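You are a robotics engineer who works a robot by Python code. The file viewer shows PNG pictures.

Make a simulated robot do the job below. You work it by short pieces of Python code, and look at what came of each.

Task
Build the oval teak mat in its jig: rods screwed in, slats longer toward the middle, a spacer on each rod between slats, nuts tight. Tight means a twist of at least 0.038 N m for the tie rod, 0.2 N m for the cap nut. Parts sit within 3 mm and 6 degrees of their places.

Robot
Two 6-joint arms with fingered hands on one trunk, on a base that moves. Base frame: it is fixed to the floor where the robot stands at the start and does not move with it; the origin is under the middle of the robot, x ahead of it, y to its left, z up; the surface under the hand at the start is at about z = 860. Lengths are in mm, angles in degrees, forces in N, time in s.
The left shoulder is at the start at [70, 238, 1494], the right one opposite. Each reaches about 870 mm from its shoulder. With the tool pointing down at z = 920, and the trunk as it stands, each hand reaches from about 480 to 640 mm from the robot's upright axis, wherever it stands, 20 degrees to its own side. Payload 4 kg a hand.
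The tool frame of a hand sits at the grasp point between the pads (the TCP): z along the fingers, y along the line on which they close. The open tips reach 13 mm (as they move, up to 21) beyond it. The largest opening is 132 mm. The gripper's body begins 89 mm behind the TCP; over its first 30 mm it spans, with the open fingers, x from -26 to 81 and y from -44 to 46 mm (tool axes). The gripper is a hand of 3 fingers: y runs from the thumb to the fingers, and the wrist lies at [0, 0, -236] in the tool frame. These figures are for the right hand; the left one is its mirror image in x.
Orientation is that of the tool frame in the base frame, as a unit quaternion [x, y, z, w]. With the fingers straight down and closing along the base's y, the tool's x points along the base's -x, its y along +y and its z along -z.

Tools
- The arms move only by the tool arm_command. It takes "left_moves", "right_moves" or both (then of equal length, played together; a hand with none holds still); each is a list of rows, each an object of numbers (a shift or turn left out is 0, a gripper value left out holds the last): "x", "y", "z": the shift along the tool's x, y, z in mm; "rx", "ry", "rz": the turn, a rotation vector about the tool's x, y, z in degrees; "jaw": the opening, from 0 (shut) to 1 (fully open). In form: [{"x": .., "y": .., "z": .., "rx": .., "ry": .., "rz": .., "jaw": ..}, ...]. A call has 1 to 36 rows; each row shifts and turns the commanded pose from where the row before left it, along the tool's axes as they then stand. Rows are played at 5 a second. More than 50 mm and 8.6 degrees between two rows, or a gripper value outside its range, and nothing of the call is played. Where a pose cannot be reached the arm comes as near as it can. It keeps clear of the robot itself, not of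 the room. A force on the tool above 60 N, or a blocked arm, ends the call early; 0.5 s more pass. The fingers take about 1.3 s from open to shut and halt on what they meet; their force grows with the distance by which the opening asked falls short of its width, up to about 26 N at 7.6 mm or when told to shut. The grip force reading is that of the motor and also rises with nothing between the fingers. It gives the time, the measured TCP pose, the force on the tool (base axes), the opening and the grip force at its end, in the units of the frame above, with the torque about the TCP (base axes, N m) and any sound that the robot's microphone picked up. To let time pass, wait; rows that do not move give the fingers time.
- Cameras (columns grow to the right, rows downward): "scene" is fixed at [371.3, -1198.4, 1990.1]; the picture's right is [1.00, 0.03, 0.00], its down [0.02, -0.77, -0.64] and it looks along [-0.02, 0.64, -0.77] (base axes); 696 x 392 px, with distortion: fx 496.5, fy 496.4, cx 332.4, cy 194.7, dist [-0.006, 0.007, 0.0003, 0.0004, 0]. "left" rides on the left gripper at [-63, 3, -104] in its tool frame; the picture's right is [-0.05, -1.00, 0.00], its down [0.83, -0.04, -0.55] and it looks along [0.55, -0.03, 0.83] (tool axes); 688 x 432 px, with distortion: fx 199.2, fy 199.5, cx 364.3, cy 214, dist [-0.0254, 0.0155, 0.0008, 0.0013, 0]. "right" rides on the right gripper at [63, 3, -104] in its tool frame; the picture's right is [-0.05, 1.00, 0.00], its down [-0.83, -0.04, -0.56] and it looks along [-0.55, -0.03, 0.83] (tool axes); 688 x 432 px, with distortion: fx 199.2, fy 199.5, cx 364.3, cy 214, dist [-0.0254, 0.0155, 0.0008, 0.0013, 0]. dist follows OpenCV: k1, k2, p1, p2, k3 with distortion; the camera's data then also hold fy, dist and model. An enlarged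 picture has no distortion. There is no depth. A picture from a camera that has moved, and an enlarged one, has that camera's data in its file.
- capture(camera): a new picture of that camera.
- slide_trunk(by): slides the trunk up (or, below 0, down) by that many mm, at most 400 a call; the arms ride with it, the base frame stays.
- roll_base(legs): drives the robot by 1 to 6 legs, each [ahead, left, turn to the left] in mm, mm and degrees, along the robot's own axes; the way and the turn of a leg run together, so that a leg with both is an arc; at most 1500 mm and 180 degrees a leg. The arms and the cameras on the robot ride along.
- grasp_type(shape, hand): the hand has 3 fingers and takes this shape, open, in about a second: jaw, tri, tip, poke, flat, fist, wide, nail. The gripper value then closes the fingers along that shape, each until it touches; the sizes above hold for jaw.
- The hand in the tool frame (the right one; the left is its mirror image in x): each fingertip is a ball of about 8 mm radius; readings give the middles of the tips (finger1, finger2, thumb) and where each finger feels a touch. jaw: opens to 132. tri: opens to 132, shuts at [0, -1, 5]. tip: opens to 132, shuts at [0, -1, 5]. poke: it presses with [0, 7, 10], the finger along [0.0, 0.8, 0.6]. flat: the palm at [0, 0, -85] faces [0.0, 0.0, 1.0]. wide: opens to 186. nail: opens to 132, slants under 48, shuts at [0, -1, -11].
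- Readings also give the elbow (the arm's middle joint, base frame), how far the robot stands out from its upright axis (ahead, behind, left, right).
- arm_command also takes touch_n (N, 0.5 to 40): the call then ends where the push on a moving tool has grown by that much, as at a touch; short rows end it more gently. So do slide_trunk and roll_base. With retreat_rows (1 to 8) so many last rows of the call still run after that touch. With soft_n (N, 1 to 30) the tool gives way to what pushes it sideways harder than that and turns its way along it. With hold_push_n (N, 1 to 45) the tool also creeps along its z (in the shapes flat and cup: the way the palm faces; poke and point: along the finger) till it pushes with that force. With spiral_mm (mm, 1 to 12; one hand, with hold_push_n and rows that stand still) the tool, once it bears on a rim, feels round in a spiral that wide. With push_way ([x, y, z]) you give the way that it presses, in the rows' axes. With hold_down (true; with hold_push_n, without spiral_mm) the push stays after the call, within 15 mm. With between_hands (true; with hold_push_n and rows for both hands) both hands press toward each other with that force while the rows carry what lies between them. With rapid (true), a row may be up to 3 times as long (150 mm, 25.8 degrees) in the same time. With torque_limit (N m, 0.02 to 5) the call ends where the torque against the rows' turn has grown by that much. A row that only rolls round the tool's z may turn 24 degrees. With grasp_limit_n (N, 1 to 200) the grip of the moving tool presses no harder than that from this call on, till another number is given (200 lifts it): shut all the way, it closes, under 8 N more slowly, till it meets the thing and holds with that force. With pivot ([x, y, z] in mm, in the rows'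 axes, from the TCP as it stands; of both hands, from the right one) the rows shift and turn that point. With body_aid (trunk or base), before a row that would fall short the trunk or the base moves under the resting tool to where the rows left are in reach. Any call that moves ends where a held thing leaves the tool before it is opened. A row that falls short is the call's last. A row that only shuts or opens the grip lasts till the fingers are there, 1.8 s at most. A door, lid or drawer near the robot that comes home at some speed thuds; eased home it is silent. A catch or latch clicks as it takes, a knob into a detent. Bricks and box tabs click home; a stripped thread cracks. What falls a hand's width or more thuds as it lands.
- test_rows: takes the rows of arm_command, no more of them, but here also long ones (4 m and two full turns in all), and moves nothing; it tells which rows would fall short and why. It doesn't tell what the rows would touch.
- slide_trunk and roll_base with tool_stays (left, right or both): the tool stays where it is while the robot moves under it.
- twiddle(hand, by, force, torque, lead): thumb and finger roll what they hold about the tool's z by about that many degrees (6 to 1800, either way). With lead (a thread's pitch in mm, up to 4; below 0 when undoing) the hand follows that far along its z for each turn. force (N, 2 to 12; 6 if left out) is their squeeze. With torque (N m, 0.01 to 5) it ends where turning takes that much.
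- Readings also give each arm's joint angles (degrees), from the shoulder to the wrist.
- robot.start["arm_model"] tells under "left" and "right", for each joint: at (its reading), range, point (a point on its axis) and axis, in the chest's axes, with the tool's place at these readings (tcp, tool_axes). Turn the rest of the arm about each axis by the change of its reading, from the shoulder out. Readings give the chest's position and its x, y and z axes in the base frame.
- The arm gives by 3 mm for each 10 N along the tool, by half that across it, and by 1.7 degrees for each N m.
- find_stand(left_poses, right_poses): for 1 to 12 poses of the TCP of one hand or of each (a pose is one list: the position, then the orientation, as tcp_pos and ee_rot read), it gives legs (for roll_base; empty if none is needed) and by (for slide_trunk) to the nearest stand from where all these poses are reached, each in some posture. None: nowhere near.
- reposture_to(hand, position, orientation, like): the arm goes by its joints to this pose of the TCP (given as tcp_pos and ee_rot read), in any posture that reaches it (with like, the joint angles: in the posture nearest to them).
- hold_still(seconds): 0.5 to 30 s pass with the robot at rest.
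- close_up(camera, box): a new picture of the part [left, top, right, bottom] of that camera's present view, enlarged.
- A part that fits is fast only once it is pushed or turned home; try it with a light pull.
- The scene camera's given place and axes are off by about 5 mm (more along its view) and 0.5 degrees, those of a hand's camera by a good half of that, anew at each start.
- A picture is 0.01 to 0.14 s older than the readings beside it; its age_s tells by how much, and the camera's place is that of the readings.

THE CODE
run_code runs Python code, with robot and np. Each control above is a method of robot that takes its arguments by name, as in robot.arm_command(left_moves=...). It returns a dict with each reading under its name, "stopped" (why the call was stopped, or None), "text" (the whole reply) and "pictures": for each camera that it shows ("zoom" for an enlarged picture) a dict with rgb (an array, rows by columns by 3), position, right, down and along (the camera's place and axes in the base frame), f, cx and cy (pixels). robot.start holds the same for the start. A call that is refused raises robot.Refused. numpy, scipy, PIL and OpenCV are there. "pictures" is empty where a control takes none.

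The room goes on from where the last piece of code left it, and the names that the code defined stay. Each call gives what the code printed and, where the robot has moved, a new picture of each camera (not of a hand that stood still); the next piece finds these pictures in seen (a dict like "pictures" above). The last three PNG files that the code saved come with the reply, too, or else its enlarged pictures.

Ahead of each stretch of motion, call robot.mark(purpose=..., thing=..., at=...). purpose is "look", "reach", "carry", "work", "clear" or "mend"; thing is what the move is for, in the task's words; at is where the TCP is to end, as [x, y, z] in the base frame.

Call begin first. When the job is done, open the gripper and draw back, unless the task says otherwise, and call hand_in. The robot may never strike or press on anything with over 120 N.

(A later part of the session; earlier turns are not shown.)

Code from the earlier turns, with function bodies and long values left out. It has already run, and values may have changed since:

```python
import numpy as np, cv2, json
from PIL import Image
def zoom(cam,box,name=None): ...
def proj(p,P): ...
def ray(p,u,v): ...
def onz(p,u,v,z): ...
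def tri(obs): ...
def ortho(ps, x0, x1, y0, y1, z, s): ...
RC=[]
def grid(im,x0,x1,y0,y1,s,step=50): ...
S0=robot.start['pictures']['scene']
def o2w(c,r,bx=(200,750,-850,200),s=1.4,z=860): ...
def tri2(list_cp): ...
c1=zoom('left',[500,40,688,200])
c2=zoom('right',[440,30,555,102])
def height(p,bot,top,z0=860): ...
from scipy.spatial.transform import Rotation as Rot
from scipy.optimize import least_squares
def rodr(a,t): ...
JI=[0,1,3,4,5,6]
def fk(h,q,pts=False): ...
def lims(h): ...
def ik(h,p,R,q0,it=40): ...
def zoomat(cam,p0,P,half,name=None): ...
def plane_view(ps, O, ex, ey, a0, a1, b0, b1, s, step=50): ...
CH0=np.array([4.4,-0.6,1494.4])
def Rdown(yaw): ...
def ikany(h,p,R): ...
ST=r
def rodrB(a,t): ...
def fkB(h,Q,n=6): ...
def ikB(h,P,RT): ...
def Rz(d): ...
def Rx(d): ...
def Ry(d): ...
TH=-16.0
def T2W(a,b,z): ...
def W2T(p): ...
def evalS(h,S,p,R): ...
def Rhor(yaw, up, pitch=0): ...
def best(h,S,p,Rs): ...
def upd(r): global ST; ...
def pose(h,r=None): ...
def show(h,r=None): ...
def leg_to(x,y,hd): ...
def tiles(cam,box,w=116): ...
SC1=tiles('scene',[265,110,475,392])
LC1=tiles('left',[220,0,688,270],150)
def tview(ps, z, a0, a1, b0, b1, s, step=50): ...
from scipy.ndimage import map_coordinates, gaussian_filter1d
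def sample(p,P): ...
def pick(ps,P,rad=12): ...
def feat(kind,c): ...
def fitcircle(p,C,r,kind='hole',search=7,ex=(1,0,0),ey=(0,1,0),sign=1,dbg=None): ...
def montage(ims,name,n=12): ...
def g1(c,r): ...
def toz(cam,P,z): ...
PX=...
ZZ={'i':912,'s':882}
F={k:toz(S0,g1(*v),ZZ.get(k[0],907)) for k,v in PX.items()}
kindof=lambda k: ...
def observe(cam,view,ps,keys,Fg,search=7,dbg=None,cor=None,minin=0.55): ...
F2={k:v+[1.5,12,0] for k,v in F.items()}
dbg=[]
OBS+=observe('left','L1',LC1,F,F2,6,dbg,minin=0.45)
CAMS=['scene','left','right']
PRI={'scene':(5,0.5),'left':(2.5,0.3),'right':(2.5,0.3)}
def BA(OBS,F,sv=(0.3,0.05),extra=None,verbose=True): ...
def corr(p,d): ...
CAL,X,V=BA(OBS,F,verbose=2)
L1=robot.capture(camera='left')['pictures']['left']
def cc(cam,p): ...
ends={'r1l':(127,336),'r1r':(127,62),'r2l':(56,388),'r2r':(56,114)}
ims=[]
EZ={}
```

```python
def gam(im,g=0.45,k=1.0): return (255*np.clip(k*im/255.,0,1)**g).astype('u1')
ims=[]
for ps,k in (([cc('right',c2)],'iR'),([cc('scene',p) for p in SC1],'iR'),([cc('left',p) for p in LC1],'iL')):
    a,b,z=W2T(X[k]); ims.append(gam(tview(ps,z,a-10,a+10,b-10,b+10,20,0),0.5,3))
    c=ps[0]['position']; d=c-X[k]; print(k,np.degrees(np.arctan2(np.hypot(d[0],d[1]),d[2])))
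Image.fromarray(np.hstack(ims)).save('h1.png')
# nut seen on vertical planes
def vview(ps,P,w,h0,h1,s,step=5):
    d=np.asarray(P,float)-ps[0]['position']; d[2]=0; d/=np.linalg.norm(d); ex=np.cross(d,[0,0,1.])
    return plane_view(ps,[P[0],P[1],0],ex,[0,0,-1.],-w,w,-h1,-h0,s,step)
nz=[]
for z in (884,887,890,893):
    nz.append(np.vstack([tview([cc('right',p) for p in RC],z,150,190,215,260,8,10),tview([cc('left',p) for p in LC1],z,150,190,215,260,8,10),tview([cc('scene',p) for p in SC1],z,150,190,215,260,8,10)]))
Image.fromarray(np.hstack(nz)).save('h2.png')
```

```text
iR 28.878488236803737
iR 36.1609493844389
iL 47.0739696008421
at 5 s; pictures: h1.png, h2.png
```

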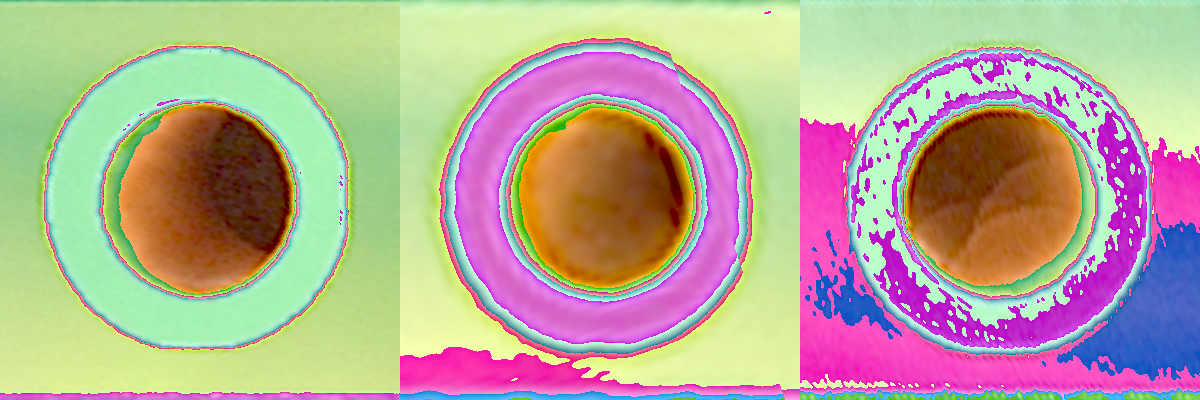

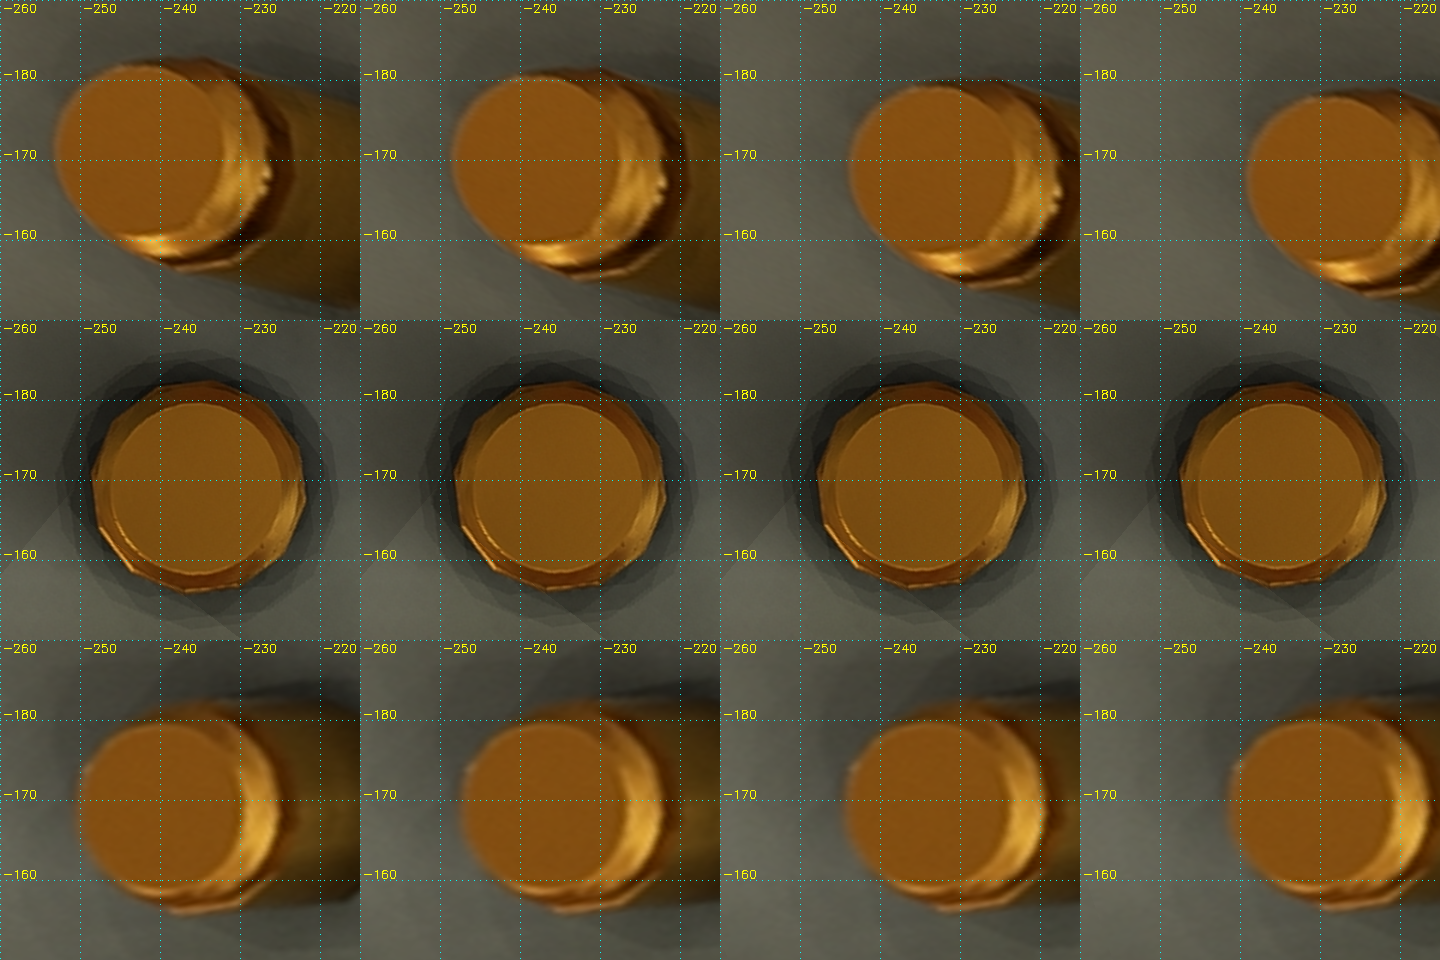

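```python
from scipy.spatial.transform import Slerp
ZT=869.6
def stand(r=None):
    r=r or ST; x,y,hd=r['robot x, y, heading']; return np.array([x,y,hd,r['chest position'][2]-1494.4])
def qnow(h): return np.array([ST[h+'_joint angles'][i] for i in JI])
def fkW(h,q,S=None):
    S=stand() if S is None else S; T,R=fk(h,q); Rb=Rz(S[2]); return Rb@(T+CH0)+[S[0],S[1],S[3]],Rb@R
def ikW(h,p,R,S=None,br=0):
    S=stand() if S is None else S; q,m=evalS(h,S,p,R)[br]; return q[0],m[0]
def rv(R): return np.degrees(Rot.from_matrix(R).as_rotvec())
def Rv(v): return Rot.from_rotvec(np.radians(v)).as_matrix()
def bez(pts,u):
    P=np.array(pts,float)[None].repeat(len(u),0); u=np.asarray(u)[:,None,None]
    while P.shape[1]>1: P=P[:,:-1]*(1-u)+P[:,1:]*u
    return P[:,0]
def sm(u,a=0,b=1): v=np.clip((np.asarray(u)-a)/(b-a),0,1); return v*v*(3-2*v)
NU=201; UU=np.linspace(0,1,NU)
def seg(pts,R0,R1,a=0,b=1,yaw=None):
    """Bezier through control pts; turn between u=a..b; yaw: total turn about the vertical, given explicitly"""
    P=bez(pts,UU); w=np.clip((UU-a)/(b-a),0,1) if (a,b)==(0,1) else sm(UU,a,b)
    if yaw is None: d=rv(R0.T@R1); RR=[R0@Rv(d*t) for t in w]
    else: d=rv((Rz(yaw)@R0).T@R1); RR=[Rz(yaw*t)@R0@Rv(d*t) for t in w]
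    return P,np.array(RR)
def jseg(h,p0,R0,p1,R1,q0=None,q1=None,via=(),S=None):
    q0=ikW(h,p0,R0,S)[0] if q0 is None else q0; q1=ikW(h,p1,R1,S)[0] if q1 is None else q1
    Q=bez([q0,*via,q1],UU); PR=[fkW(h,q,S) for q in Q]; P=np.array([a for a,b in PR]); RR=np.array([b for a,b in PR])
    P=P+np.outer(1-UU,p0-P[0])+np.outer(UU,p1-P[-1]); e0=rv(RR[0].T@R0); e1=rv(RR[-1].T@R1)
    return P,np.array([R@Rv(e0*(1-u)+e1*u) for R,u in zip(RR,UU)])
def cat(*segs): return np.concatenate([s[0] for s in segs]),np.concatenate([s[1] for s in segs])
def cost(path,v=42,w=8.0):
    P,RR=path; dp=np.linalg.norm(np.diff(P,axis=0),axis=1); dr=np.degrees(Rot.from_matrix(RR[:-1].transpose(0,2,1)@RR[1:]).magnitude())
    return np.r_[0,np.cumsum(np.maximum(dp/v,dr/w)+1e-9)]
def nrows(path,v=42,w=8.0): return int(np.ceil(cost(path,v,w)[-1]+2.0))
def timing(path,n=None,v=42,w=8.0):
    c=cost(path,v,w); n=n or nrows(path,v,w); k=np.arange(n); wt=np.minimum(1,np.minimum((k+1)/2.5,(n-k)/3.0)); s=np.cumsum(wt)/wt.sum()*c[-1]
    P,RR=path; idx=np.interp(s,c,np.arange(len(c))); i=np.minimum(idx.astype(int),len(c)-2); f=idx-i
    return [(P[a]*(1-b)+P[a+1]*b,RR[a]@Rv(rv(RR[a].T@RR[a+1])*b)) for a,b in zip(i,f)]
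def torows(p,R,poses,jaw=None,jr=(0,1)):
    rows=[]; n=len(poses)
    for i,(p2,R2) in enumerate(poses):
        d=R.T@(p2-p); w=rv(R.T@R2); row={k:round(float(x),3) for k,x in zip(('x','y','z','rx','ry','rz'),np.r_[d,w])}
        if jaw is not None:
            t=np.clip(((i+1)/n-jr[0])/(jr[1]-jr[0]),0,1)
            if t>0: row['jaw']=round(float(jaw[0]+(jaw[1]-jaw[0])*t),4)
        rows.append(row); p,R=p2,R2
    return rows
def check(h,poses,S=None,br=0,pr=True):
    S=stand() if S is None else S; Rb=Rz(-S[2])
    q,m=ikB(h,np.array([Rb@(p-[S[0],S[1],S[3]])-CH0 for p,R in poses]),np.array([Rb@R for p,R in poses]))[br]
    if pr: print(h,len(poses),'rows; min margin %.1f at %d'%(m.min(),m.argmin()),q[m.argmin()].round(),'max joint step',np.abs(np.diff(q,axis=0)).max().round(1) if len(q)>1 else 0,'end',q[-1].round())
    return q,m
pL,RL=pose('left'); pR,RR_=pose('right')
rod2=T2W(47.5,251.3,ZT+4); rod1=T2W(122.6,199.4,ZT+4)
RpL=Rdown(TH-90)
hov=T2W(47.5-4,251.3+3,945)
yaw0=np.degrees(np.arctan2(RL[1,0],RL[0,0])); print(yaw0)
pathL=seg([pL,(pL+hov)/2+[0,0,25],hov+[0,0,35],hov],RL,RpL,yaw=(TH-90)-yaw0)
hovR=np.r_[X['iR'][:2]+[-62,-38],1200]
Rb=Rz(stand()[2]); o=np.r_[stand()[:2],0]
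pathR=seg([pR,o+Rb@[540,-560,1150],o+Rb@[660,-400,1200],hovR],RR_,Rdown(180))
n=max(nrows(pathL),nrows(pathR)); print(n)
posL=timing(pathL,n); posR=timing(pathR,n)
check('left',posL); q,m=check('right',posR); print(m.round(0))
rowsL=torows(pL,RL,posL,(1,0.15),(0.1,0.9)); rowsR=torows(pR,RR_,posR,(1,0.3),(0.3,0.9))
print(robot.test_rows(left_moves=rowsL,right_moves=rowsR)['text'])
```

```text
123.538244103499
31
left 31 rows; min margin 9.8 at 0 [  22.    3.   83.    3. -105.   86.] max joint step 7.9 end [   9.   -5.   85.   -5.  -95. -139.]
right 31 rows; min margin 1.1 at 19 [  52.   12.   61.    8. -114. -137.] max joint step 4.3 end [  57.   -8.   53.   -5. -111. -141.]
[19. 17. 14. 12. 10.  9.  8.  6.  5.  5.  4.  3.  3.  2.  2.  2.  1.  1.
  1.  1.  1.  1.  1.  2.  2.  2.  2.  3.  3.  4.  4.]
every row is in reach
left fingertips at the last pose, as now bent (base frame): [[444.0, -59.0, 941.0], [437.0, -82.0, 941.0], [584.0, -111.0, 942.0]]
right fingertips at the last pose, as now bent (base frame): [[299.0, -374.0, 1197.0], [323.0, -374.0, 1197.0], [312.0, -523.0, 1199.0]]
at 5 s; pictures: scene
```

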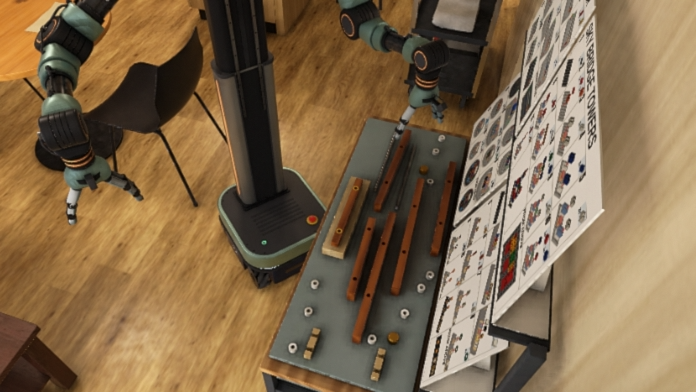

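```python
pathR=seg([pR,o+Rb@[560,-570,1140],o+Rb@[690,-400,1190],hovR],RR_,Rdown(180))
posR=timing(pathR,n); check('right',posR); rowsR=torows(pR,RR_,posR,(1,0.3),(0.3,0.9))
robot.mark(purpose='reach',thing='tie rod',at=rod2.round(1).tolist())
r=upd(robot.arm_command(left_moves=rowsL,right_moves=rowsR)); show('left'); show('right'); print(hov,hovR)
```

```text
right 31 rows; min margin 3.8 at 30 [  57.   -8.   53.   -5. -111. -141.] max joint step 4.8 end [  57.   -8.   53.   -5. -111. -141.]
left t 12.2 stop: None p [512.  -90.7 945.8] T [ 44.  256.4 945.8] z [-0.006  0.001 -1.   ] x [-0.273 -0.962  0.001] 
   F [-0.2, 0.6, -0.5] M [-0.02, -0.01, -0.01] open 19.4 grip 0.2 tips [[-12.5, 18.3, -11.1], [12.1, 17.8, -11.7], [0.1, -18.4, -11.5]] q [9.1, -4.2, 0.0, 86.4, -4.0, -95.6, -139.2]
    {"left joints allow a turn about the tool's z of": [30.0, -310.0], "right joints allow a turn about the tool's z of": [310.0, -30.0]}
right t 12.2 stop: None p [ 311.3 -447.9 1202.8] T [ -50.4 -142.3 1202.8] z [-0.002 -0.002 -1.   ] x [-1.     0.     0.002] 
   F [-0.3, 0.0, -0.6] M [-0.02, -0.06, -0.01] open 38.8 grip 0.0 tips [[12.0, 28.4, 4.8], [-12.0, 28.0, 4.9], [0.3, -29.2, 4.5]] q [56.7, -9.2, 0.0, 55.9, -5.6, -112.6, -140.9]
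    {"left joints allow a turn about the tool's z of": [30.0, -310.0], "right joints allow a turn about the tool's z of": [310.0, -30.0]}
[510.90946336 -92.5413757  945.        ] [ 310.69112832 -451.52631142 1200.        ]
at 12 s; pictures: scene, right, left
```

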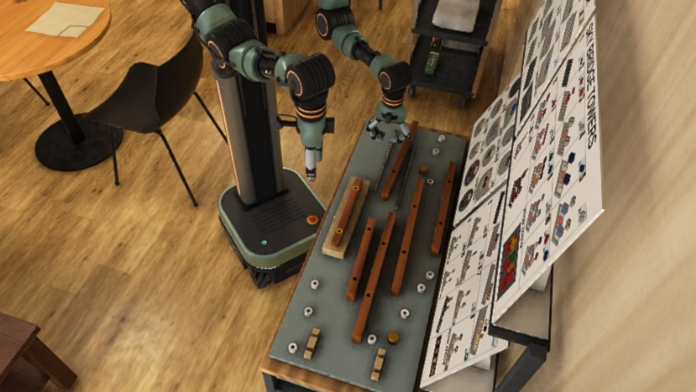

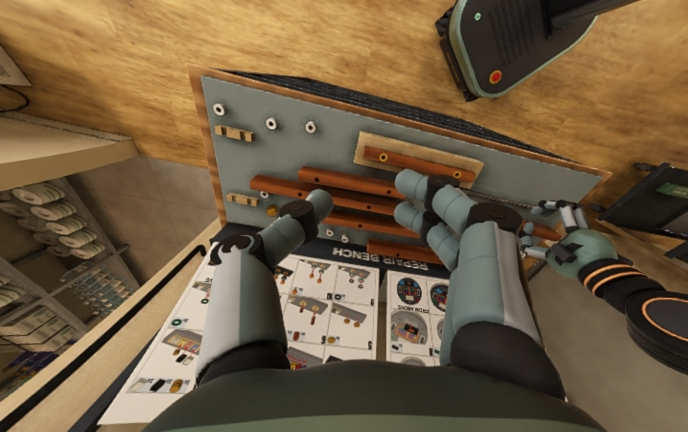

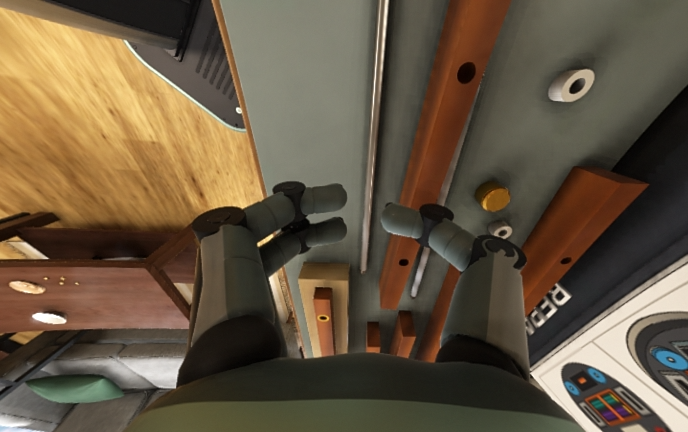

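```python
L2=robot.capture(camera='left')['pictures']['left']; R2=robot.capture(camera='right')['pictures']['right']
LC2=tiles('left',[170,0,660,360],170); RC2=tiles('right',[180,80,560,360],130)
def tool_plane(h,ps,x,s=5):
    p,R=pose(h); return plane_view([cc(h,a) for a in ps],p+R[:,0]*x,R[:,1],R[:,2],-90,90,-90,30,s,10)
Image.fromarray(np.vstack([tool_plane('left',LC2,0),tool_plane('right',RC2,0)])).save('h1.png')
def gam(im,g=0.45,k=1.0): return (255*np.clip(k*im.astype(float)/255.,0,1)**g).astype('u1')
ims=[]
for k in('iR','iL'):
    p=cc('right',zoomat('right',cc('right',R2),X[k],57)); a,b,z=W2T(X[k]); ims.append(gam(tview([p],z,a-10,a+10,b-10,b+10,20,0),0.6,3.5))
    d=p['position']-X[k]; print(k,np.degrees(np.arctan2(np.hypot(d[0],d[1]),d[2])),Rz(-TH)@d)
Image.fromarray(np.hstack(ims)).save('h2.png')
zoomat('scene',cc('scene',S0),pose('left')[0]+[0,0,30],58,'h3.png');
```

```text
iR 18.394542880041044 [-113.29030334  -64.02318318  391.30784093]
iL 32.67831423458948 [-113.10564612 -224.05452137  391.27450911]
at 12 s; pictures: h1.png, h2.png, h3.png
```

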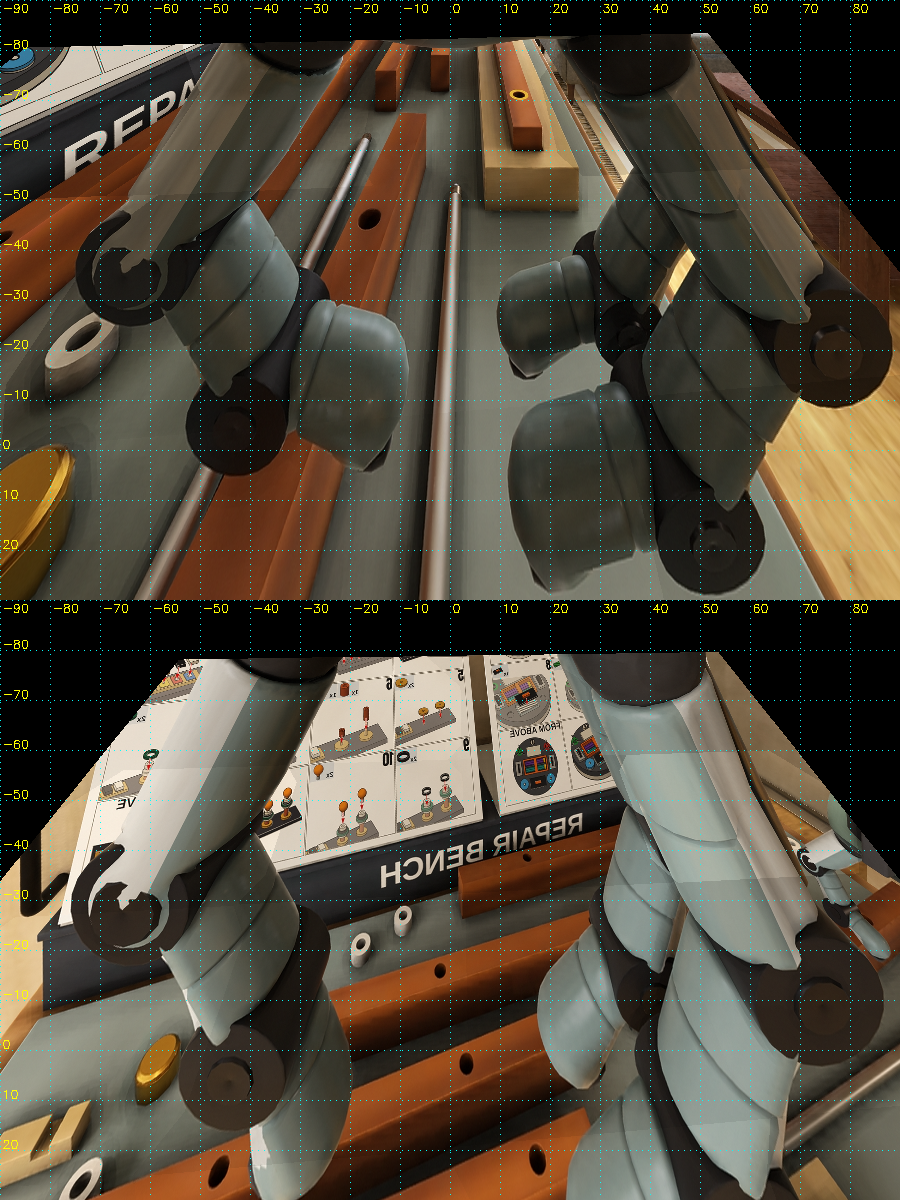

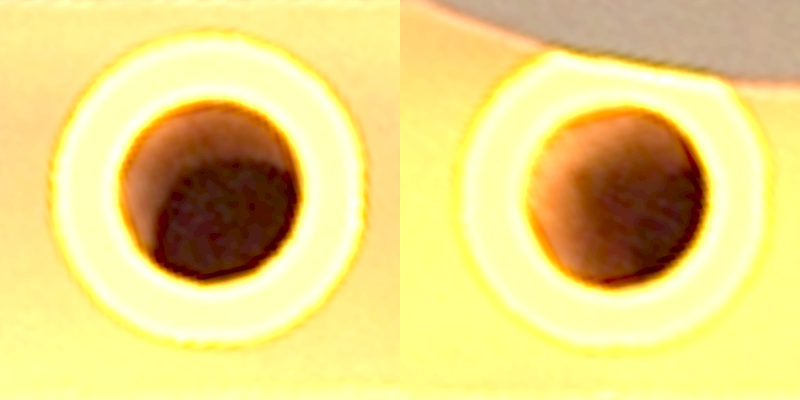

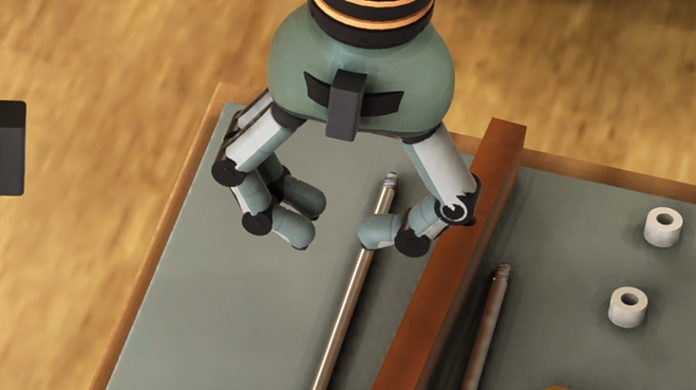

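```python
def addview(cam,view,ps,keys,search=3,minin=0.6,dbg=None):
    global OBS
    OBS=[o for o in OBS if o['view']!=view]
    o=observe(cam,view,ps,keys,X,search,dbg,cor=lambda p:cc(cam,p),minin=minin); OBS+=o
    print(view,[(a['key'],W2T(a['C'])[:2].round(1).tolist(),(Rz(-TH)@(a['C']-X[a['key']]))[:2].round(1).tolist()) for a in o])
def zoomset(cam,base,keys,Fd=None):
    out=[]; Fd=Fd or X
    for k in keys:
        uv,dz=proj(cc(cam,base),Fd[k])
        if dz>0 and 15<uv[0]<673 and 15<uv[1]<345: out.append(zoomat(cam,cc(cam,base),Fd[k],57))
    return out
dbg=[]
addview('left','L2',zoomset('left',L2,X),X,dbg=dbg); addview('right','R2',zoomset('right',R2,X),X,dbg=dbg)
montage(dbg,'h1.png')
CAL,X,V=BA(OBS,X,verbose=2)
for k in X: print(k,W2T(X[k]).round(1),end='; ')
Image.fromarray(tview([cc('left',p) for p in LC2],ZT,-80,200,80,450,3,20)).save('h2.png')
```

```text
L2 [('Al', [250.6, 181.6], [-0.0, -1.1]), ('iL', [1.3, 66.4], [2.3, -1.3]), ('s2', [190.7, 325.1], [0.5, -2.8]), ('s3', [198.0, 191.1], [1.0, -1.9])]
R2 [('Ar', [253.5, 22.5], [-0.3, -0.1]), ('Br', [179.4, -100.5], [0.2, -0.1]), ('Cl', [122.1, -91.6], [0.3, -0.3]), ('Cr', [124.7, -251.3], [0.5, 0.0]), ('Dl', [73.1, -58.3], [0.3, -0.5]), ('Dr', [80.3, -217.8], [0.5, -0.1]), ('iL', [-0.9, 66.9], [0.2, -0.8]), ('iR', [-0.5, -92.9], [0.4, -0.5]), ('s10', [-8.8, -421.2], [1.2, -0.1]), ('s4', [257.6, -127.6], [0.2, 0.1]), ('s5', [243.7, -172.1], [0.3, -0.1]), ('s7', [161.0, -343.1], [0.7, 0.1]), ('s8', [-15.6, -246.0], [0.8, -0.3]), ('s9', [-5.3, -323.3], [1.0, -0.4])]
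scene [ 1.61  1.67 -0.03  0.35  0.17 -0.66] +- [2.06 1.72 2.63 0.05 0.07 0.07]
left [-0.52 -1.81 -2.01  0.21  0.1   0.08] +- [0.36 1.12 1.54 0.1  0.07 0.07]
right [ 0.61 -2.16 -0.93 -0.08 -0.03 -0.07] +- [0.9  1.26 1.56 0.06 0.06 0.08]
zi zs zh L [914.12 881.89 909.67 159.82] [1.91 1.93 1.91 0.29]
rms 0.34 []
L0 [ 0.07  0.07 -0.08 -0.    0.02  0.01]
L1 [-0.05 -0.35  0.63  0.01 -0.01 -0.06]
L2 [-0.03  0.22 -0.49 -0.   -0.01  0.04]
R0 [-0.14 -0.04  0.24 -0.02  0.   -0.05]
R2 [ 0.15  0.01 -0.26  0.01 -0.01  0.04]
Al [251.9 181.9 909.7]; Ar [255.1  22.1 909.6]; Bl [175.1  58.8 909.7]; Br [ 180.6 -100.9  909.7]; Cl [123.2 -91.9 909.7]; Cr [ 125.6 -251.7  909.7]; Dl [ 74.4 -58.4 909.6]; Dr [  81.2 -218.1  909.7]; El [ 87.  280.1 909.7]; Er [ 78.7 120.5 909.7]; iL [6.000e-01 6.690e+01 9.141e+02]; iR [ 7.000e-01 -9.290e+01  9.141e+02]; s1 [198.8 394.5 881.9]; s10 [  -8.3 -421.3  881.9]; s2 [191.7 326.7 881.9]; s3 [198.5 192.  881.9]; s4 [ 258.7 -128.2  881.9]; s5 [ 244.7 -172.6  881.9]; s6 [ 220.2 -254.9  881.9]; s7 [ 161.6 -343.4  881.9]; s8 [ -14.8 -246.1  881.9]; s9 [  -4.7 -323.3  881.9];
at 12 s; pictures: h1.png, h2.png
```

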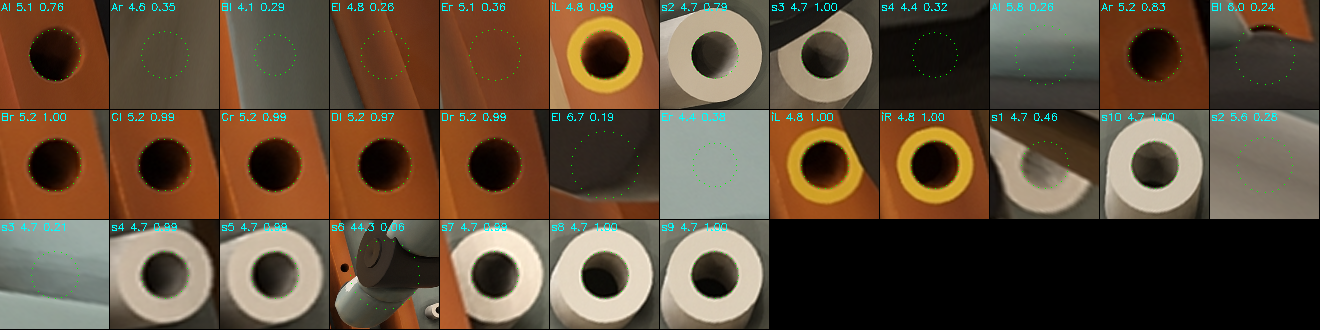

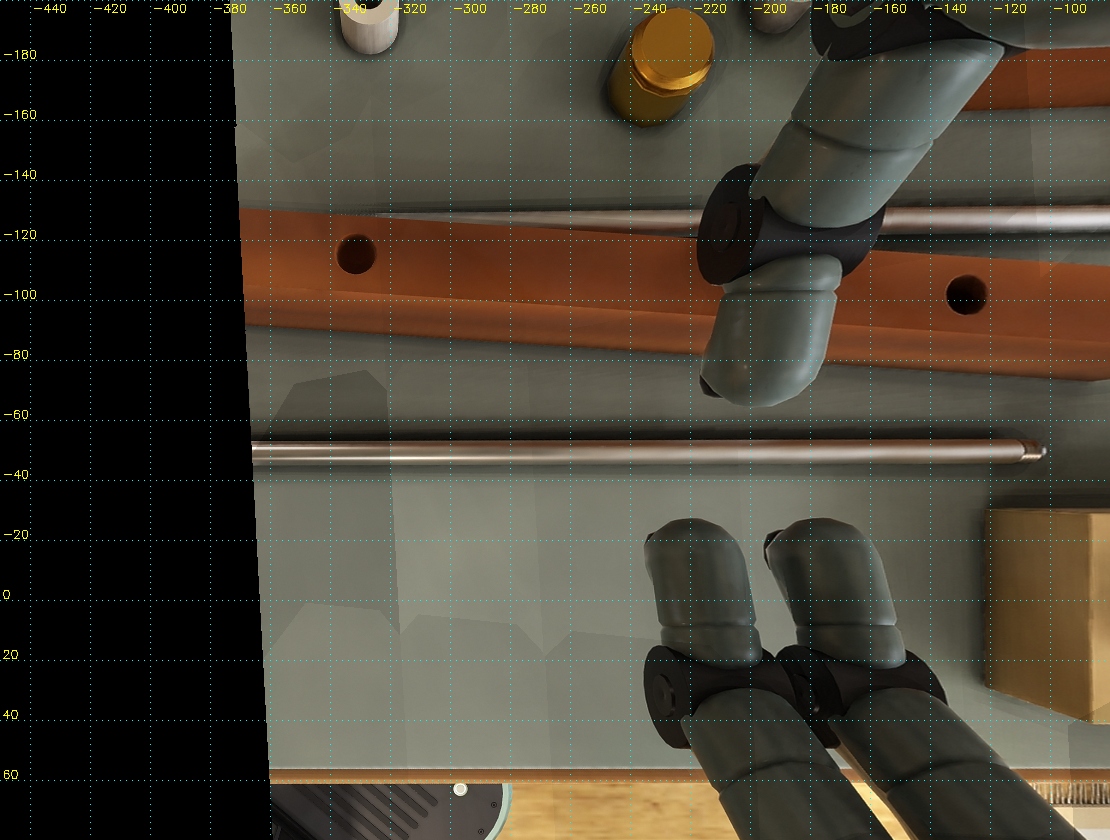

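```python
SC2=tiles('scene',[265,100,475,392])
Image.fromarray(np.vstack([tview([cc('scene',p) for p in S_],909.7,-70,300,-480,460,1.5) for S_ in (SC1,SC2)])).save('g1.png')
print(ST['text'])
Image.fromarray(tview([cc('left',p) for p in LC2],909.7,20,200,60,400,3.5,20)).save('h2.png')
```

```text
clock: 12.2
left_tcp_pos: [512.0, -90.7, 945.8]
left_ee_rot: [-0.603, 0.798, 0.002, -0.002]
left_force: [-0.2, 0.6, -0.5]
left_moment: [-0.02, -0.01, -0.01]
left_opening: 19.4
left_grasp_force: 0.2
left_shape: nail
left_fingertips: [[-12.5, 18.3, -11.1], [12.1, 17.8, -11.7], [0.1, -18.4, -11.5]]
left_joint angles: [9.1, -4.2, 0.0, 86.4, -4.0, -95.6, -139.2]
left_elbow: [339.5, 176.5, 1183.9]
right_tcp_pos: [311.3, -447.9, 1202.8]
right_ee_rot: [0.0, 1.0, -0.001, -0.001]
right_force: [-0.3, 0.0, -0.6]
right_moment: [-0.02, -0.06, -0.01]
right_opening: 38.8
right_grasp_force: 0.0
right_shape: tip
right_fingertips: [[12.0, 28.4, 4.8], [-12.0, 28.0, 4.9], [0.3, -29.2, 4.5]]
right_joint angles: [56.7, -9.2, 0.0, 55.9, -5.6, -112.6, -140.9]
right_elbow: [112.3, -209.6, 1346.3]
left joints allow a turn about the tool's z of: [30.0, -310.0]
right joints allow a turn about the tool's z of: [310.0, -30.0]
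trunk travel left (down, up): [-940.0, 0.0]
robot x, y, heading: [80.0, 186.0, -56.3]
stands out: [719.0, 236.0, 297.0, 300.0]
chest position: [79.7, 181.5, 1493.5]
chest axes: [[0.5535, -0.8329, -0.003], [0.8329, 0.5535, -0.0001], [0.0018, -0.0024, 1.0]]
at 12 s; pictures: g1.png, h2.png
```

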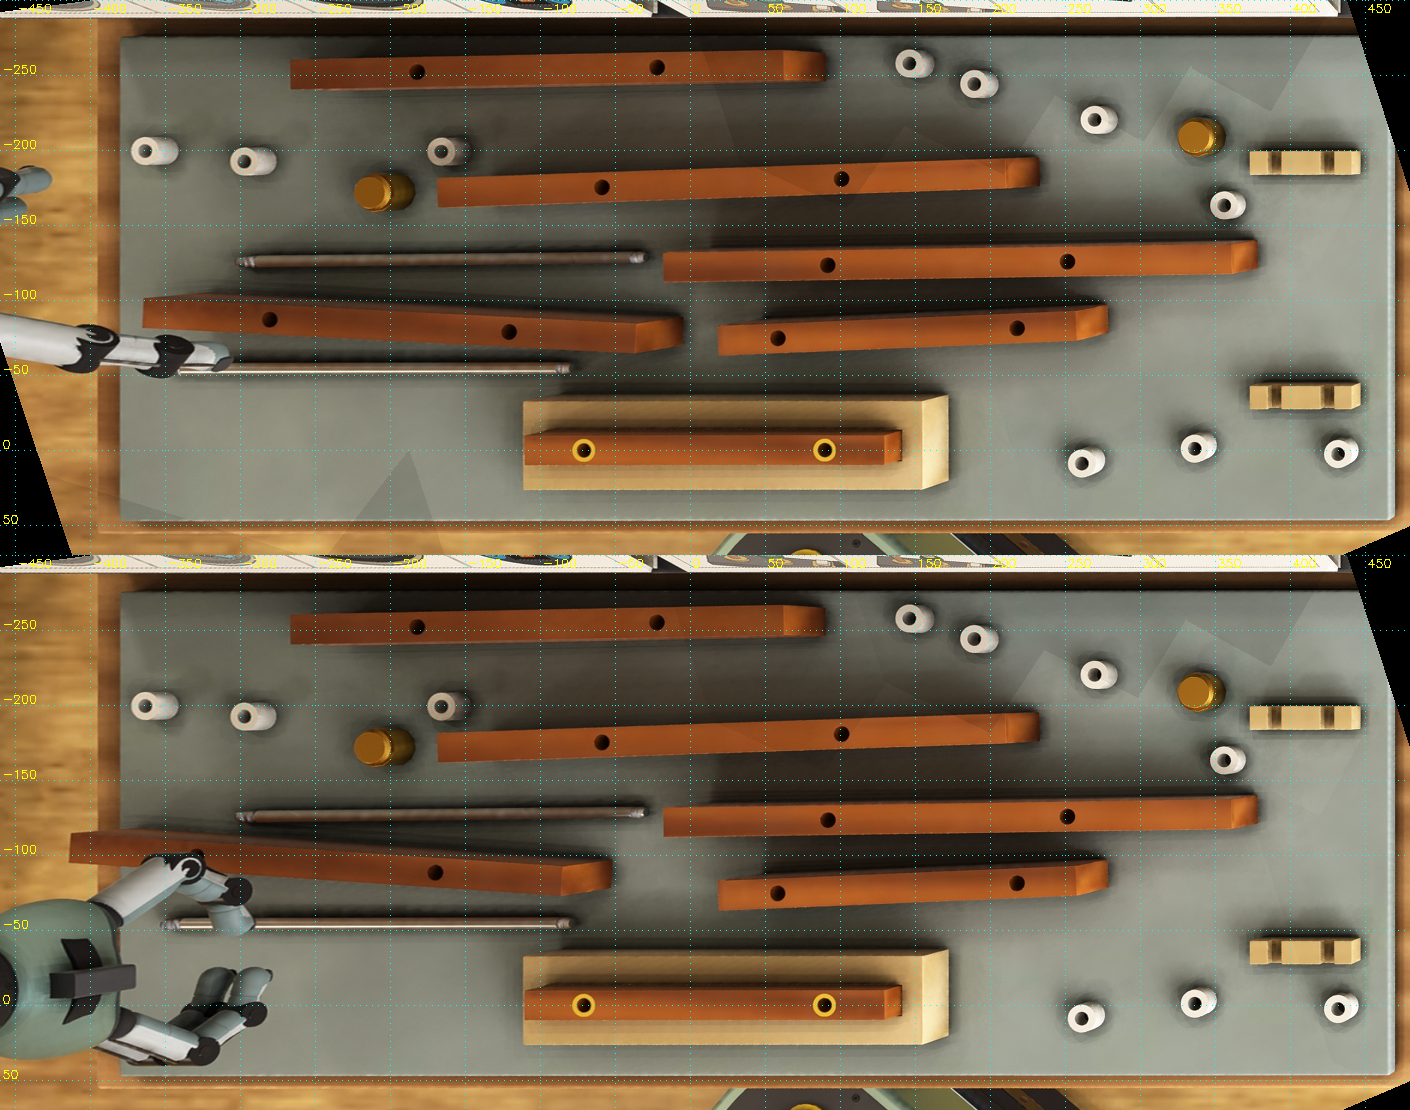

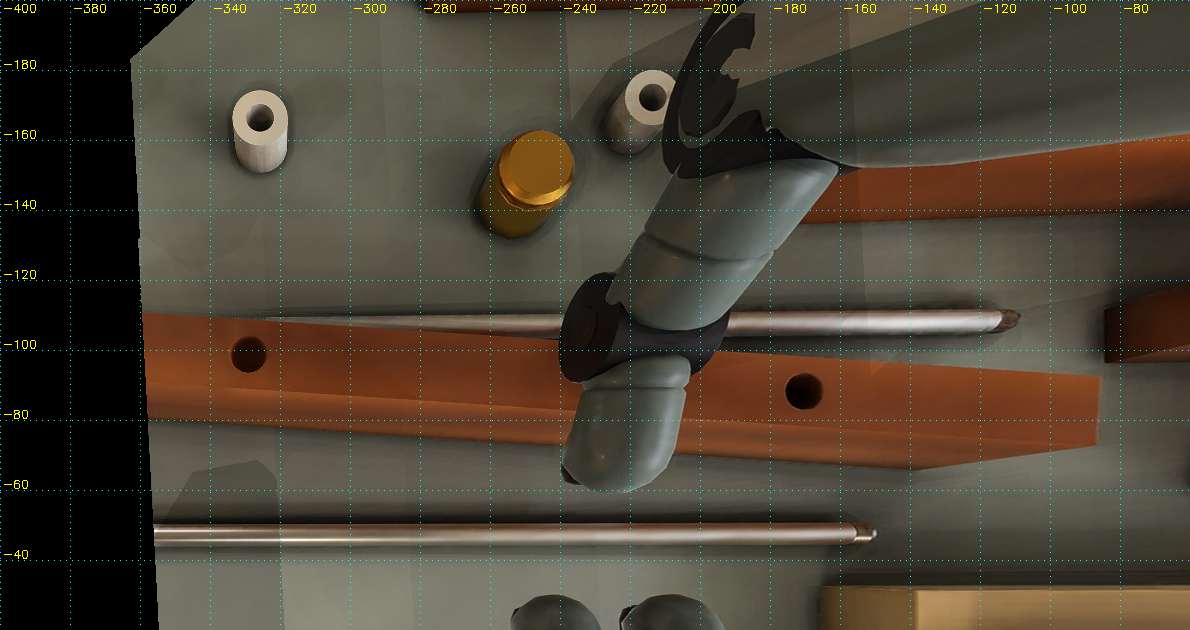

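```python
def measure(cam,base,guess,kind='hole',r=5.2,search=6,dbg=None):
    p=cc(cam,zoomat(cam,cc(cam,base),guess,57 if cam!='scene' else 58)); o=fitcircle(p,guess,r,kind,search,dbg=dbg); return o
El=measure('left',L2,T2W(98.7,329,909.7)); Er=measure('left',L2,T2W(88.3,170.5,909.7)); print(W2T(El[0]),El[1:],W2T(Er[0]),Er[1:],np.linalg.norm(El[0]-Er[0]))
Ec=(El[0]+Er[0])/2; d=Er[0]-El[0]; yawE=np.degrees(np.arctan2(d[1],d[0])); print(W2T(Ec),yawE)
J=lambda mm: float(np.clip(mm/132.,0,1))
def go(h,path,jaw=None,jr=(0,1),n=None,v=42,w=8.0,br=0,extra=None,minm=1.5,dry=False,**kw):
    p,R=pose(h); ps=timing(path,n,v,w); q,m=check(h,ps,br=br)
    assert len(ps)+len(extra or [])<=36,len(ps)
    assert m.min()>minm,m.round(1)
    rows=torows(p,R,ps,None if jaw is None else (J(ST[h+'_opening']) if not isinstance(jaw,tuple) else J(jaw[0]),J(jaw) if not isinstance(jaw,tuple) else J(jaw[1])),jr)+(extra or [])
    if dry: return rows
    r=upd(robot.arm_command(**{h+'_moves':rows},**kw)); show(h); p2,R2=pose(h)
    print('   err',(Rz(-TH)@(p2-ps[-1][0])).round(1),(Rz(-TH)@rv(R2@ps[-1][1].T)).round(2)); return r
def at(p): return [round(float(x),1) for x in p]
def wz(p,z): return np.array([p[0],p[1],z],float)
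p,R=pose('left'); Rg=Rdown(yawE); G_=wz(Ec,886.5)
path=cat(seg([p,wz(Ec,948),wz(Ec,922)],R,Rg),seg([wz(Ec,922),G_],Rg,Rg))
robot.mark(purpose='reach',thing='slat lying between the rods',at=at(G_))
go('left',path,jaw=33,jr=(0,0.5),v=16)
```

```text
[ 98.77405772 328.86647619 909.7       ] (np.float64(5.184183099653231), np.float64(0.9305555555555556)) [ 88.1616613  170.22634563 909.7       ] (np.float64(5.264938956792643), np.float64(0.8194444444444444)) 158.99469796836428
[ 93.46785951 249.54641091 909.7       ] -109.82715857112488
left 9 rows; min margin 18.7 at 0 [  10.   -4.   84.   -4.  -95. -139.] max joint step 3.9 end [  19.   -1.   62.   -1.  -81. -143.]
left t 14.3 stop: None p [ 557.6 -110.9  886.6] T [ 93.4 249.5 886.6] z [ 0.     0.003 -1.   ] x [-0.336 -0.942 -0.003] 
   F [-0.5, 0.5, 0.1] M [-0.02, -0.01, -0.03] open 33.2 grip 0.0 tips [[-11.9, 25.2, -10.8], [11.0, 24.9, -10.5], [0.7, -26.2, -11.5]] q [18.8, -0.2, 0.0, 62.9, -0.4, -81.6, -143.2]
    {"left joints allow a turn about the tool's z of": [20.0, -310.0]}
   err [-0.  -0.   0.1] [0.16 0.02 0.2 ]
at 14 s; pictures: scene, left, 199_zoom.png, 200_zoom.png
```

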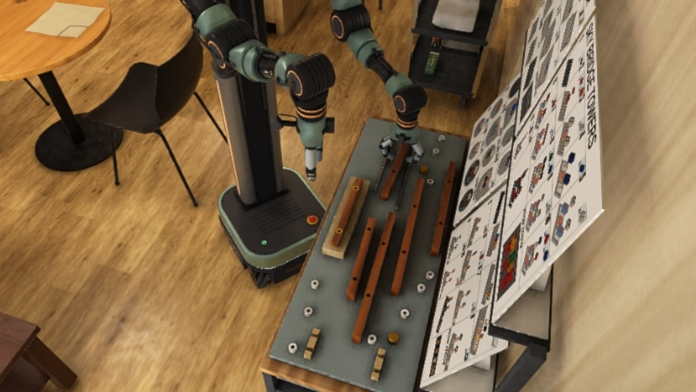

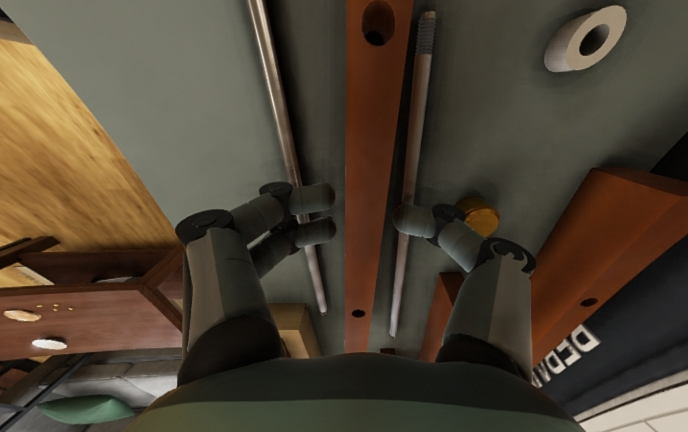

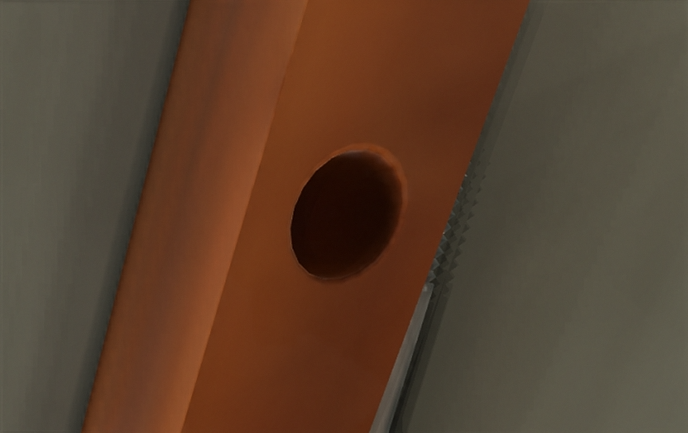

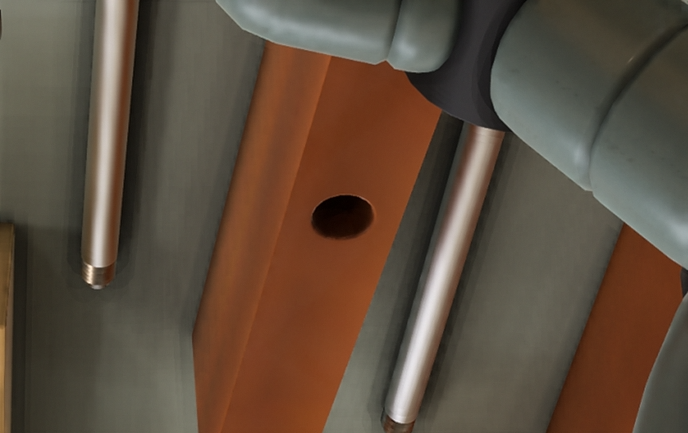

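```python
import inspect
def BA(OBS,F,sv=(0.3,0.06),extra=None,verbose=True):
    keys=sorted({o['key'] for o in OBS}); views=sorted({o['view'] for o in OBS if o['cam']!='scene'})
    grp=lambda k: k[0] if k[0] in 'is' and k[-1]!='*' else ('h' if k[0] in 'ABCDE' and k[-1]!='*' else None)
    ki={k:i for i,k in enumerate(keys)}; vi={v:i for i,v in enumerate(views)}
    prs=[('iL','iR')]+[(k,k[0]+'r'+k[2:]) for k in keys if k[0] in 'ABCDE' and k[1]=='l']; prs=[(a,b) for a,b in prs if a in ki and b in ki]
    n0=18; n1=n0+3*len(keys); n2=n1+6*len(views)
    x0=np.r_[np.zeros(18),np.concatenate([F[k] for k in keys]),np.zeros(6*len(views)),[914,882,909,160]]
    oc=np.array([CAMS.index(o['cam']) for o in OBS]); ok=np.array([ki[o['key']] for o in OBS]); ov=np.array([vi.get(o['view'],-1) for o in OBS])
    POS=np.array([o['pos'] for o in OBS]); RC_=np.array([o['Rc'] for o in OBS]); XY=np.array([o['xy'] for o in OBS]); RI=np.linalg.inv(RC_)
    SG=np.array([o.get('sg',0.00008 if o['cam']=='scene' else 0.0003) for o in OBS])
    def f(x):
        D=x[:18].reshape(3,6); X=x[n0:n1].reshape(-1,3); V=np.vstack([x[n1:n2].reshape(-1,6),np.zeros(6)]); zi,zs,zh,L=x[n2:]
        d=D[oc]+V[ov]; pc=np.einsum('nij,nj->ni',RI,X[ok]-POS)-d[:,:3]; pc=Rot.from_rotvec(np.radians(-d[:,3:])).apply(pc)
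        r=[((pc[:,:2]/pc[:,2:]-XY)/SG[:,None]).ravel()]
        for i,c in enumerate(CAMS): r+=[D[i,:3]/PRI[c][0],D[i,3:]/PRI[c][1]]
        r+=[(V[:-1,:3]/sv[0]).ravel(),(V[:-1,3:]/sv[1]).ravel()]
        r.append(np.array([(X[ki[k],2]-{'i':zi,'s':zs,'h':zh}[grp(k)])/0.1 for k in keys if grp(k)]))
        r.append(np.array([(np.linalg.norm(X[ki[a]]-X[ki[b]])-L)/0.05 for a,b in prs]+[(L-160)/0.05]))
        r.append((x[n0:n1]-x0[n0:n1])/100)
        if extra: r.append(np.atleast_1d(extra({k:X[ki[k]] for k in keys},x[n2:])))
        return np.concatenate(r)
    s=least_squares(f,x0,loss='soft_l1',f_scale=2,x_scale='jac',max_nfev=40); x=s.x
    cov=np.linalg.pinv(s.jac.T@s.jac); sd=np.sqrt(np.diag(cov))
    CAL={c:x[6*i:6*i+6] for i,c in enumerate(CAMS)}; X=dict(F); X.update({k:x[n0+3*i:n0+3*i+3] for k,i in ki.items()})
    V={v:x[n1+6*i:n1+6*i+6] for v,i in vi.items()}
    if verbose:
        for i,c in enumerate(CAMS): print(c,CAL[c].round(2),'+-',sd[6*i:6*i+6].round(2))
        print('zi zs zh L',x[n2:].round(2),sd[n2:].round(2))
        e=np.linalg.norm(s.fun[:2*len(OBS)].reshape(-1,2),axis=1); print('rms',np.sqrt((e**2).mean()).round(2),[(o['view'],o['key'],round(a,1)) for o,a in zip(OBS,e) if a>3])
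        if verbose>1:
            for v in V: print(v,V[v].round(2))
    return CAL,X,V
np.set_printoptions(suppress=True,linewidth=160)
X['El2']=El[0]; X['Er2']=Er[0]
OBS+=observe('left','L2',LC2,['El2','Er2'],X,2,cor=lambda p:cc('left',p))
OBS+=observe('scene','S',SC2,['Er2'],X,3,cor=lambda p:cc('scene',p))
L3=robot.capture(camera='left')['pictures']['left']; ks=[k for k in X if k not in('El','Er')]; dbg=[]
addview('left','L3',zoomset('left',L3,ks),ks,dbg=dbg); montage(dbg,'h1.png')
CAL,X,V=BA(OBS,X,verbose=2)
robot.mark(purpose='reach',thing='slat lying between the rods',at=at(G_))
r=upd(robot.arm_command(left_moves=[{'jaw':0.0}],grasp_limit_n=15)); show('left')
```

```text
L3 [('Al', [253.1, 182.9], [1.2, 1.1]), ('Er2', [89.5, 171.3], [1.3, 1.1])]
scene [ 2.29  1.97 -1.48  0.35  0.15 -0.72] +- [1.77 1.42 1.57 0.03 0.06 0.07]
left [-0.89 -1.73 -1.98  0.24  0.1   0.01] +- [0.3  1.05 1.5  0.08 0.06 0.07]
right [ 0.17 -1.79 -0.7  -0.09  0.   -0.12] +- [0.56 1.17 1.53 0.06 0.06 0.08]
zi zs zh L [913.67 881.49 909.3  160.  ] [1.79 1.79 1.79 0.05]
rms 0.42 []
L0 [ 0.06  0.06 -0.08 -0.    0.03  0.02]
L1 [-0.05 -0.36  0.61  0.02 -0.01 -0.07]
L2 [ 0.34 -0.07 -0.64  0.02  0.06  0.06]
L3 [-0.39  0.34  0.06 -0.03 -0.08 -0.01]
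R0 [-0.17 -0.02  0.37 -0.03  0.01 -0.05]
R2 [ 0.18 -0.01 -0.39  0.02 -0.01  0.04]
left t 15.6 stop: None p [ 557.5 -110.6  886.3] T [ 93.3 249.8 886.3] z [ 0.     0.003 -1.   ] x [-0.336 -0.942 -0.003] 
   F [-0.2, 0.8, -0.2] M [-0.02, -0.03, 0.0] open 16.4 grip 15.4 tips [[-12.2, 14.8, -11.4], [11.0, 14.7, -11.1], [0.6, -17.1, -11.6]] q [18.7, -0.2, 0.0, 62.9, -0.4, -81.6, -143.2]
    {'left_mean force': [-0.64, 0.28, 0.2], 'left_touch': [[-13.0, 10.0, -10.9], [11.5, 9.2, -11.4], [-0.3, -11.2, -12.5]], 'right_mean force': [0.09, -0.16, -0.02], "left joints allow a turn about the tool's z of": [20.0, -310.0]}
at 16 s; pictures: scene, left, h1.png
```

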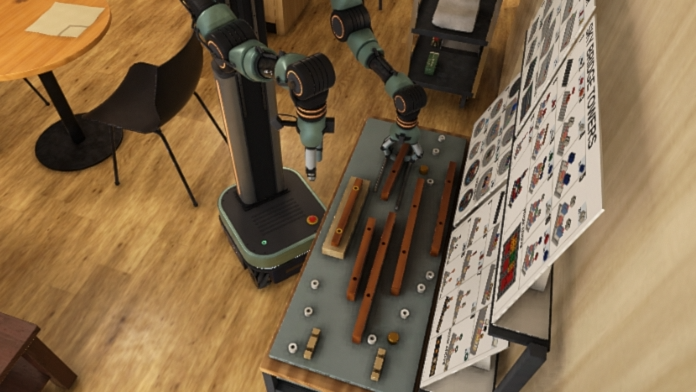

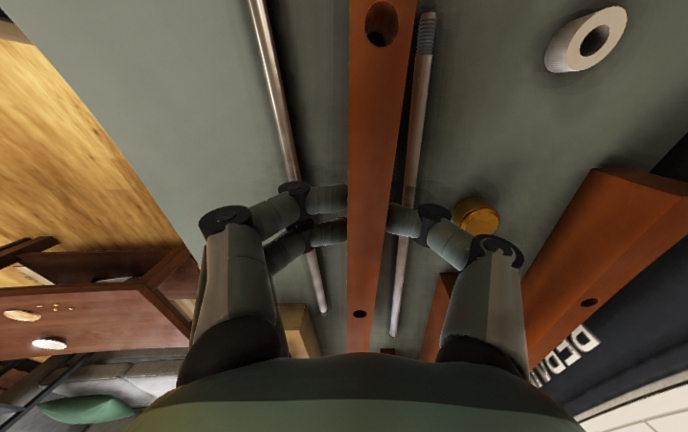

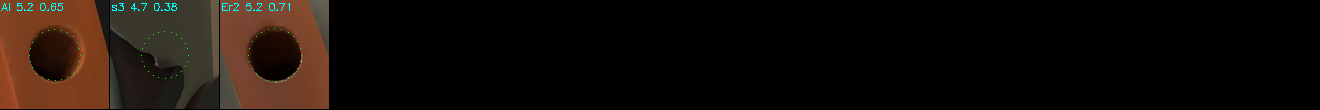

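```python
p,R=pose('left'); dest=T2W(-35,304,886.3); R1=Rdown(TH-90)
path=cat(seg([p,wz(p,896)],R,R),seg([wz(p,896),wz(p,935),wz(T2W(40,300,0),935),wz(dest,935),wz(dest,896)],R,R1),seg([wz(dest,896),dest],R1,R1))
robot.mark(purpose='carry',thing='slat lying between the rods',at=at(dest))
go('left',path,v=16)
```

```text
left 14 rows; min margin 14.6 at 11 [  -7.   -8.   95.   -8.  -89. -141.] max joint step 5.5 end [  -6.   -8.   92.   -8.  -86. -140.]
left t 18.9 stop: None p [450.4 -23.  888.4] T [-33.8 304.5 888.4] z [ 0.003 -0.    -1.   ] x [-0.28 -0.96 -0.  ] 
   F [-0.1, -0.2, -0.9] M [0.03, -0.03, 0.0] open 14.0 grip 14.6 tips [[-12.3, 13.9, -10.9], [11.7, 14.0, -11.0], [0.2, -17.8, -11.9]] q [-6.8, -7.4, 0.0, 93.2, -7.4, -86.0, -140.3]
    {'left_touch': [[-11.1, 9.2, -11.7], [11.8, 9.7, -11.3], [-0.5, -11.1, -11.8]], "left joints allow a turn about the tool's z of": [30.0, -310.0]}
   err [1.2 0.5 2.1] [ 0.02 -0.16 -0.26]
at 19 s; pictures: scene, left
```

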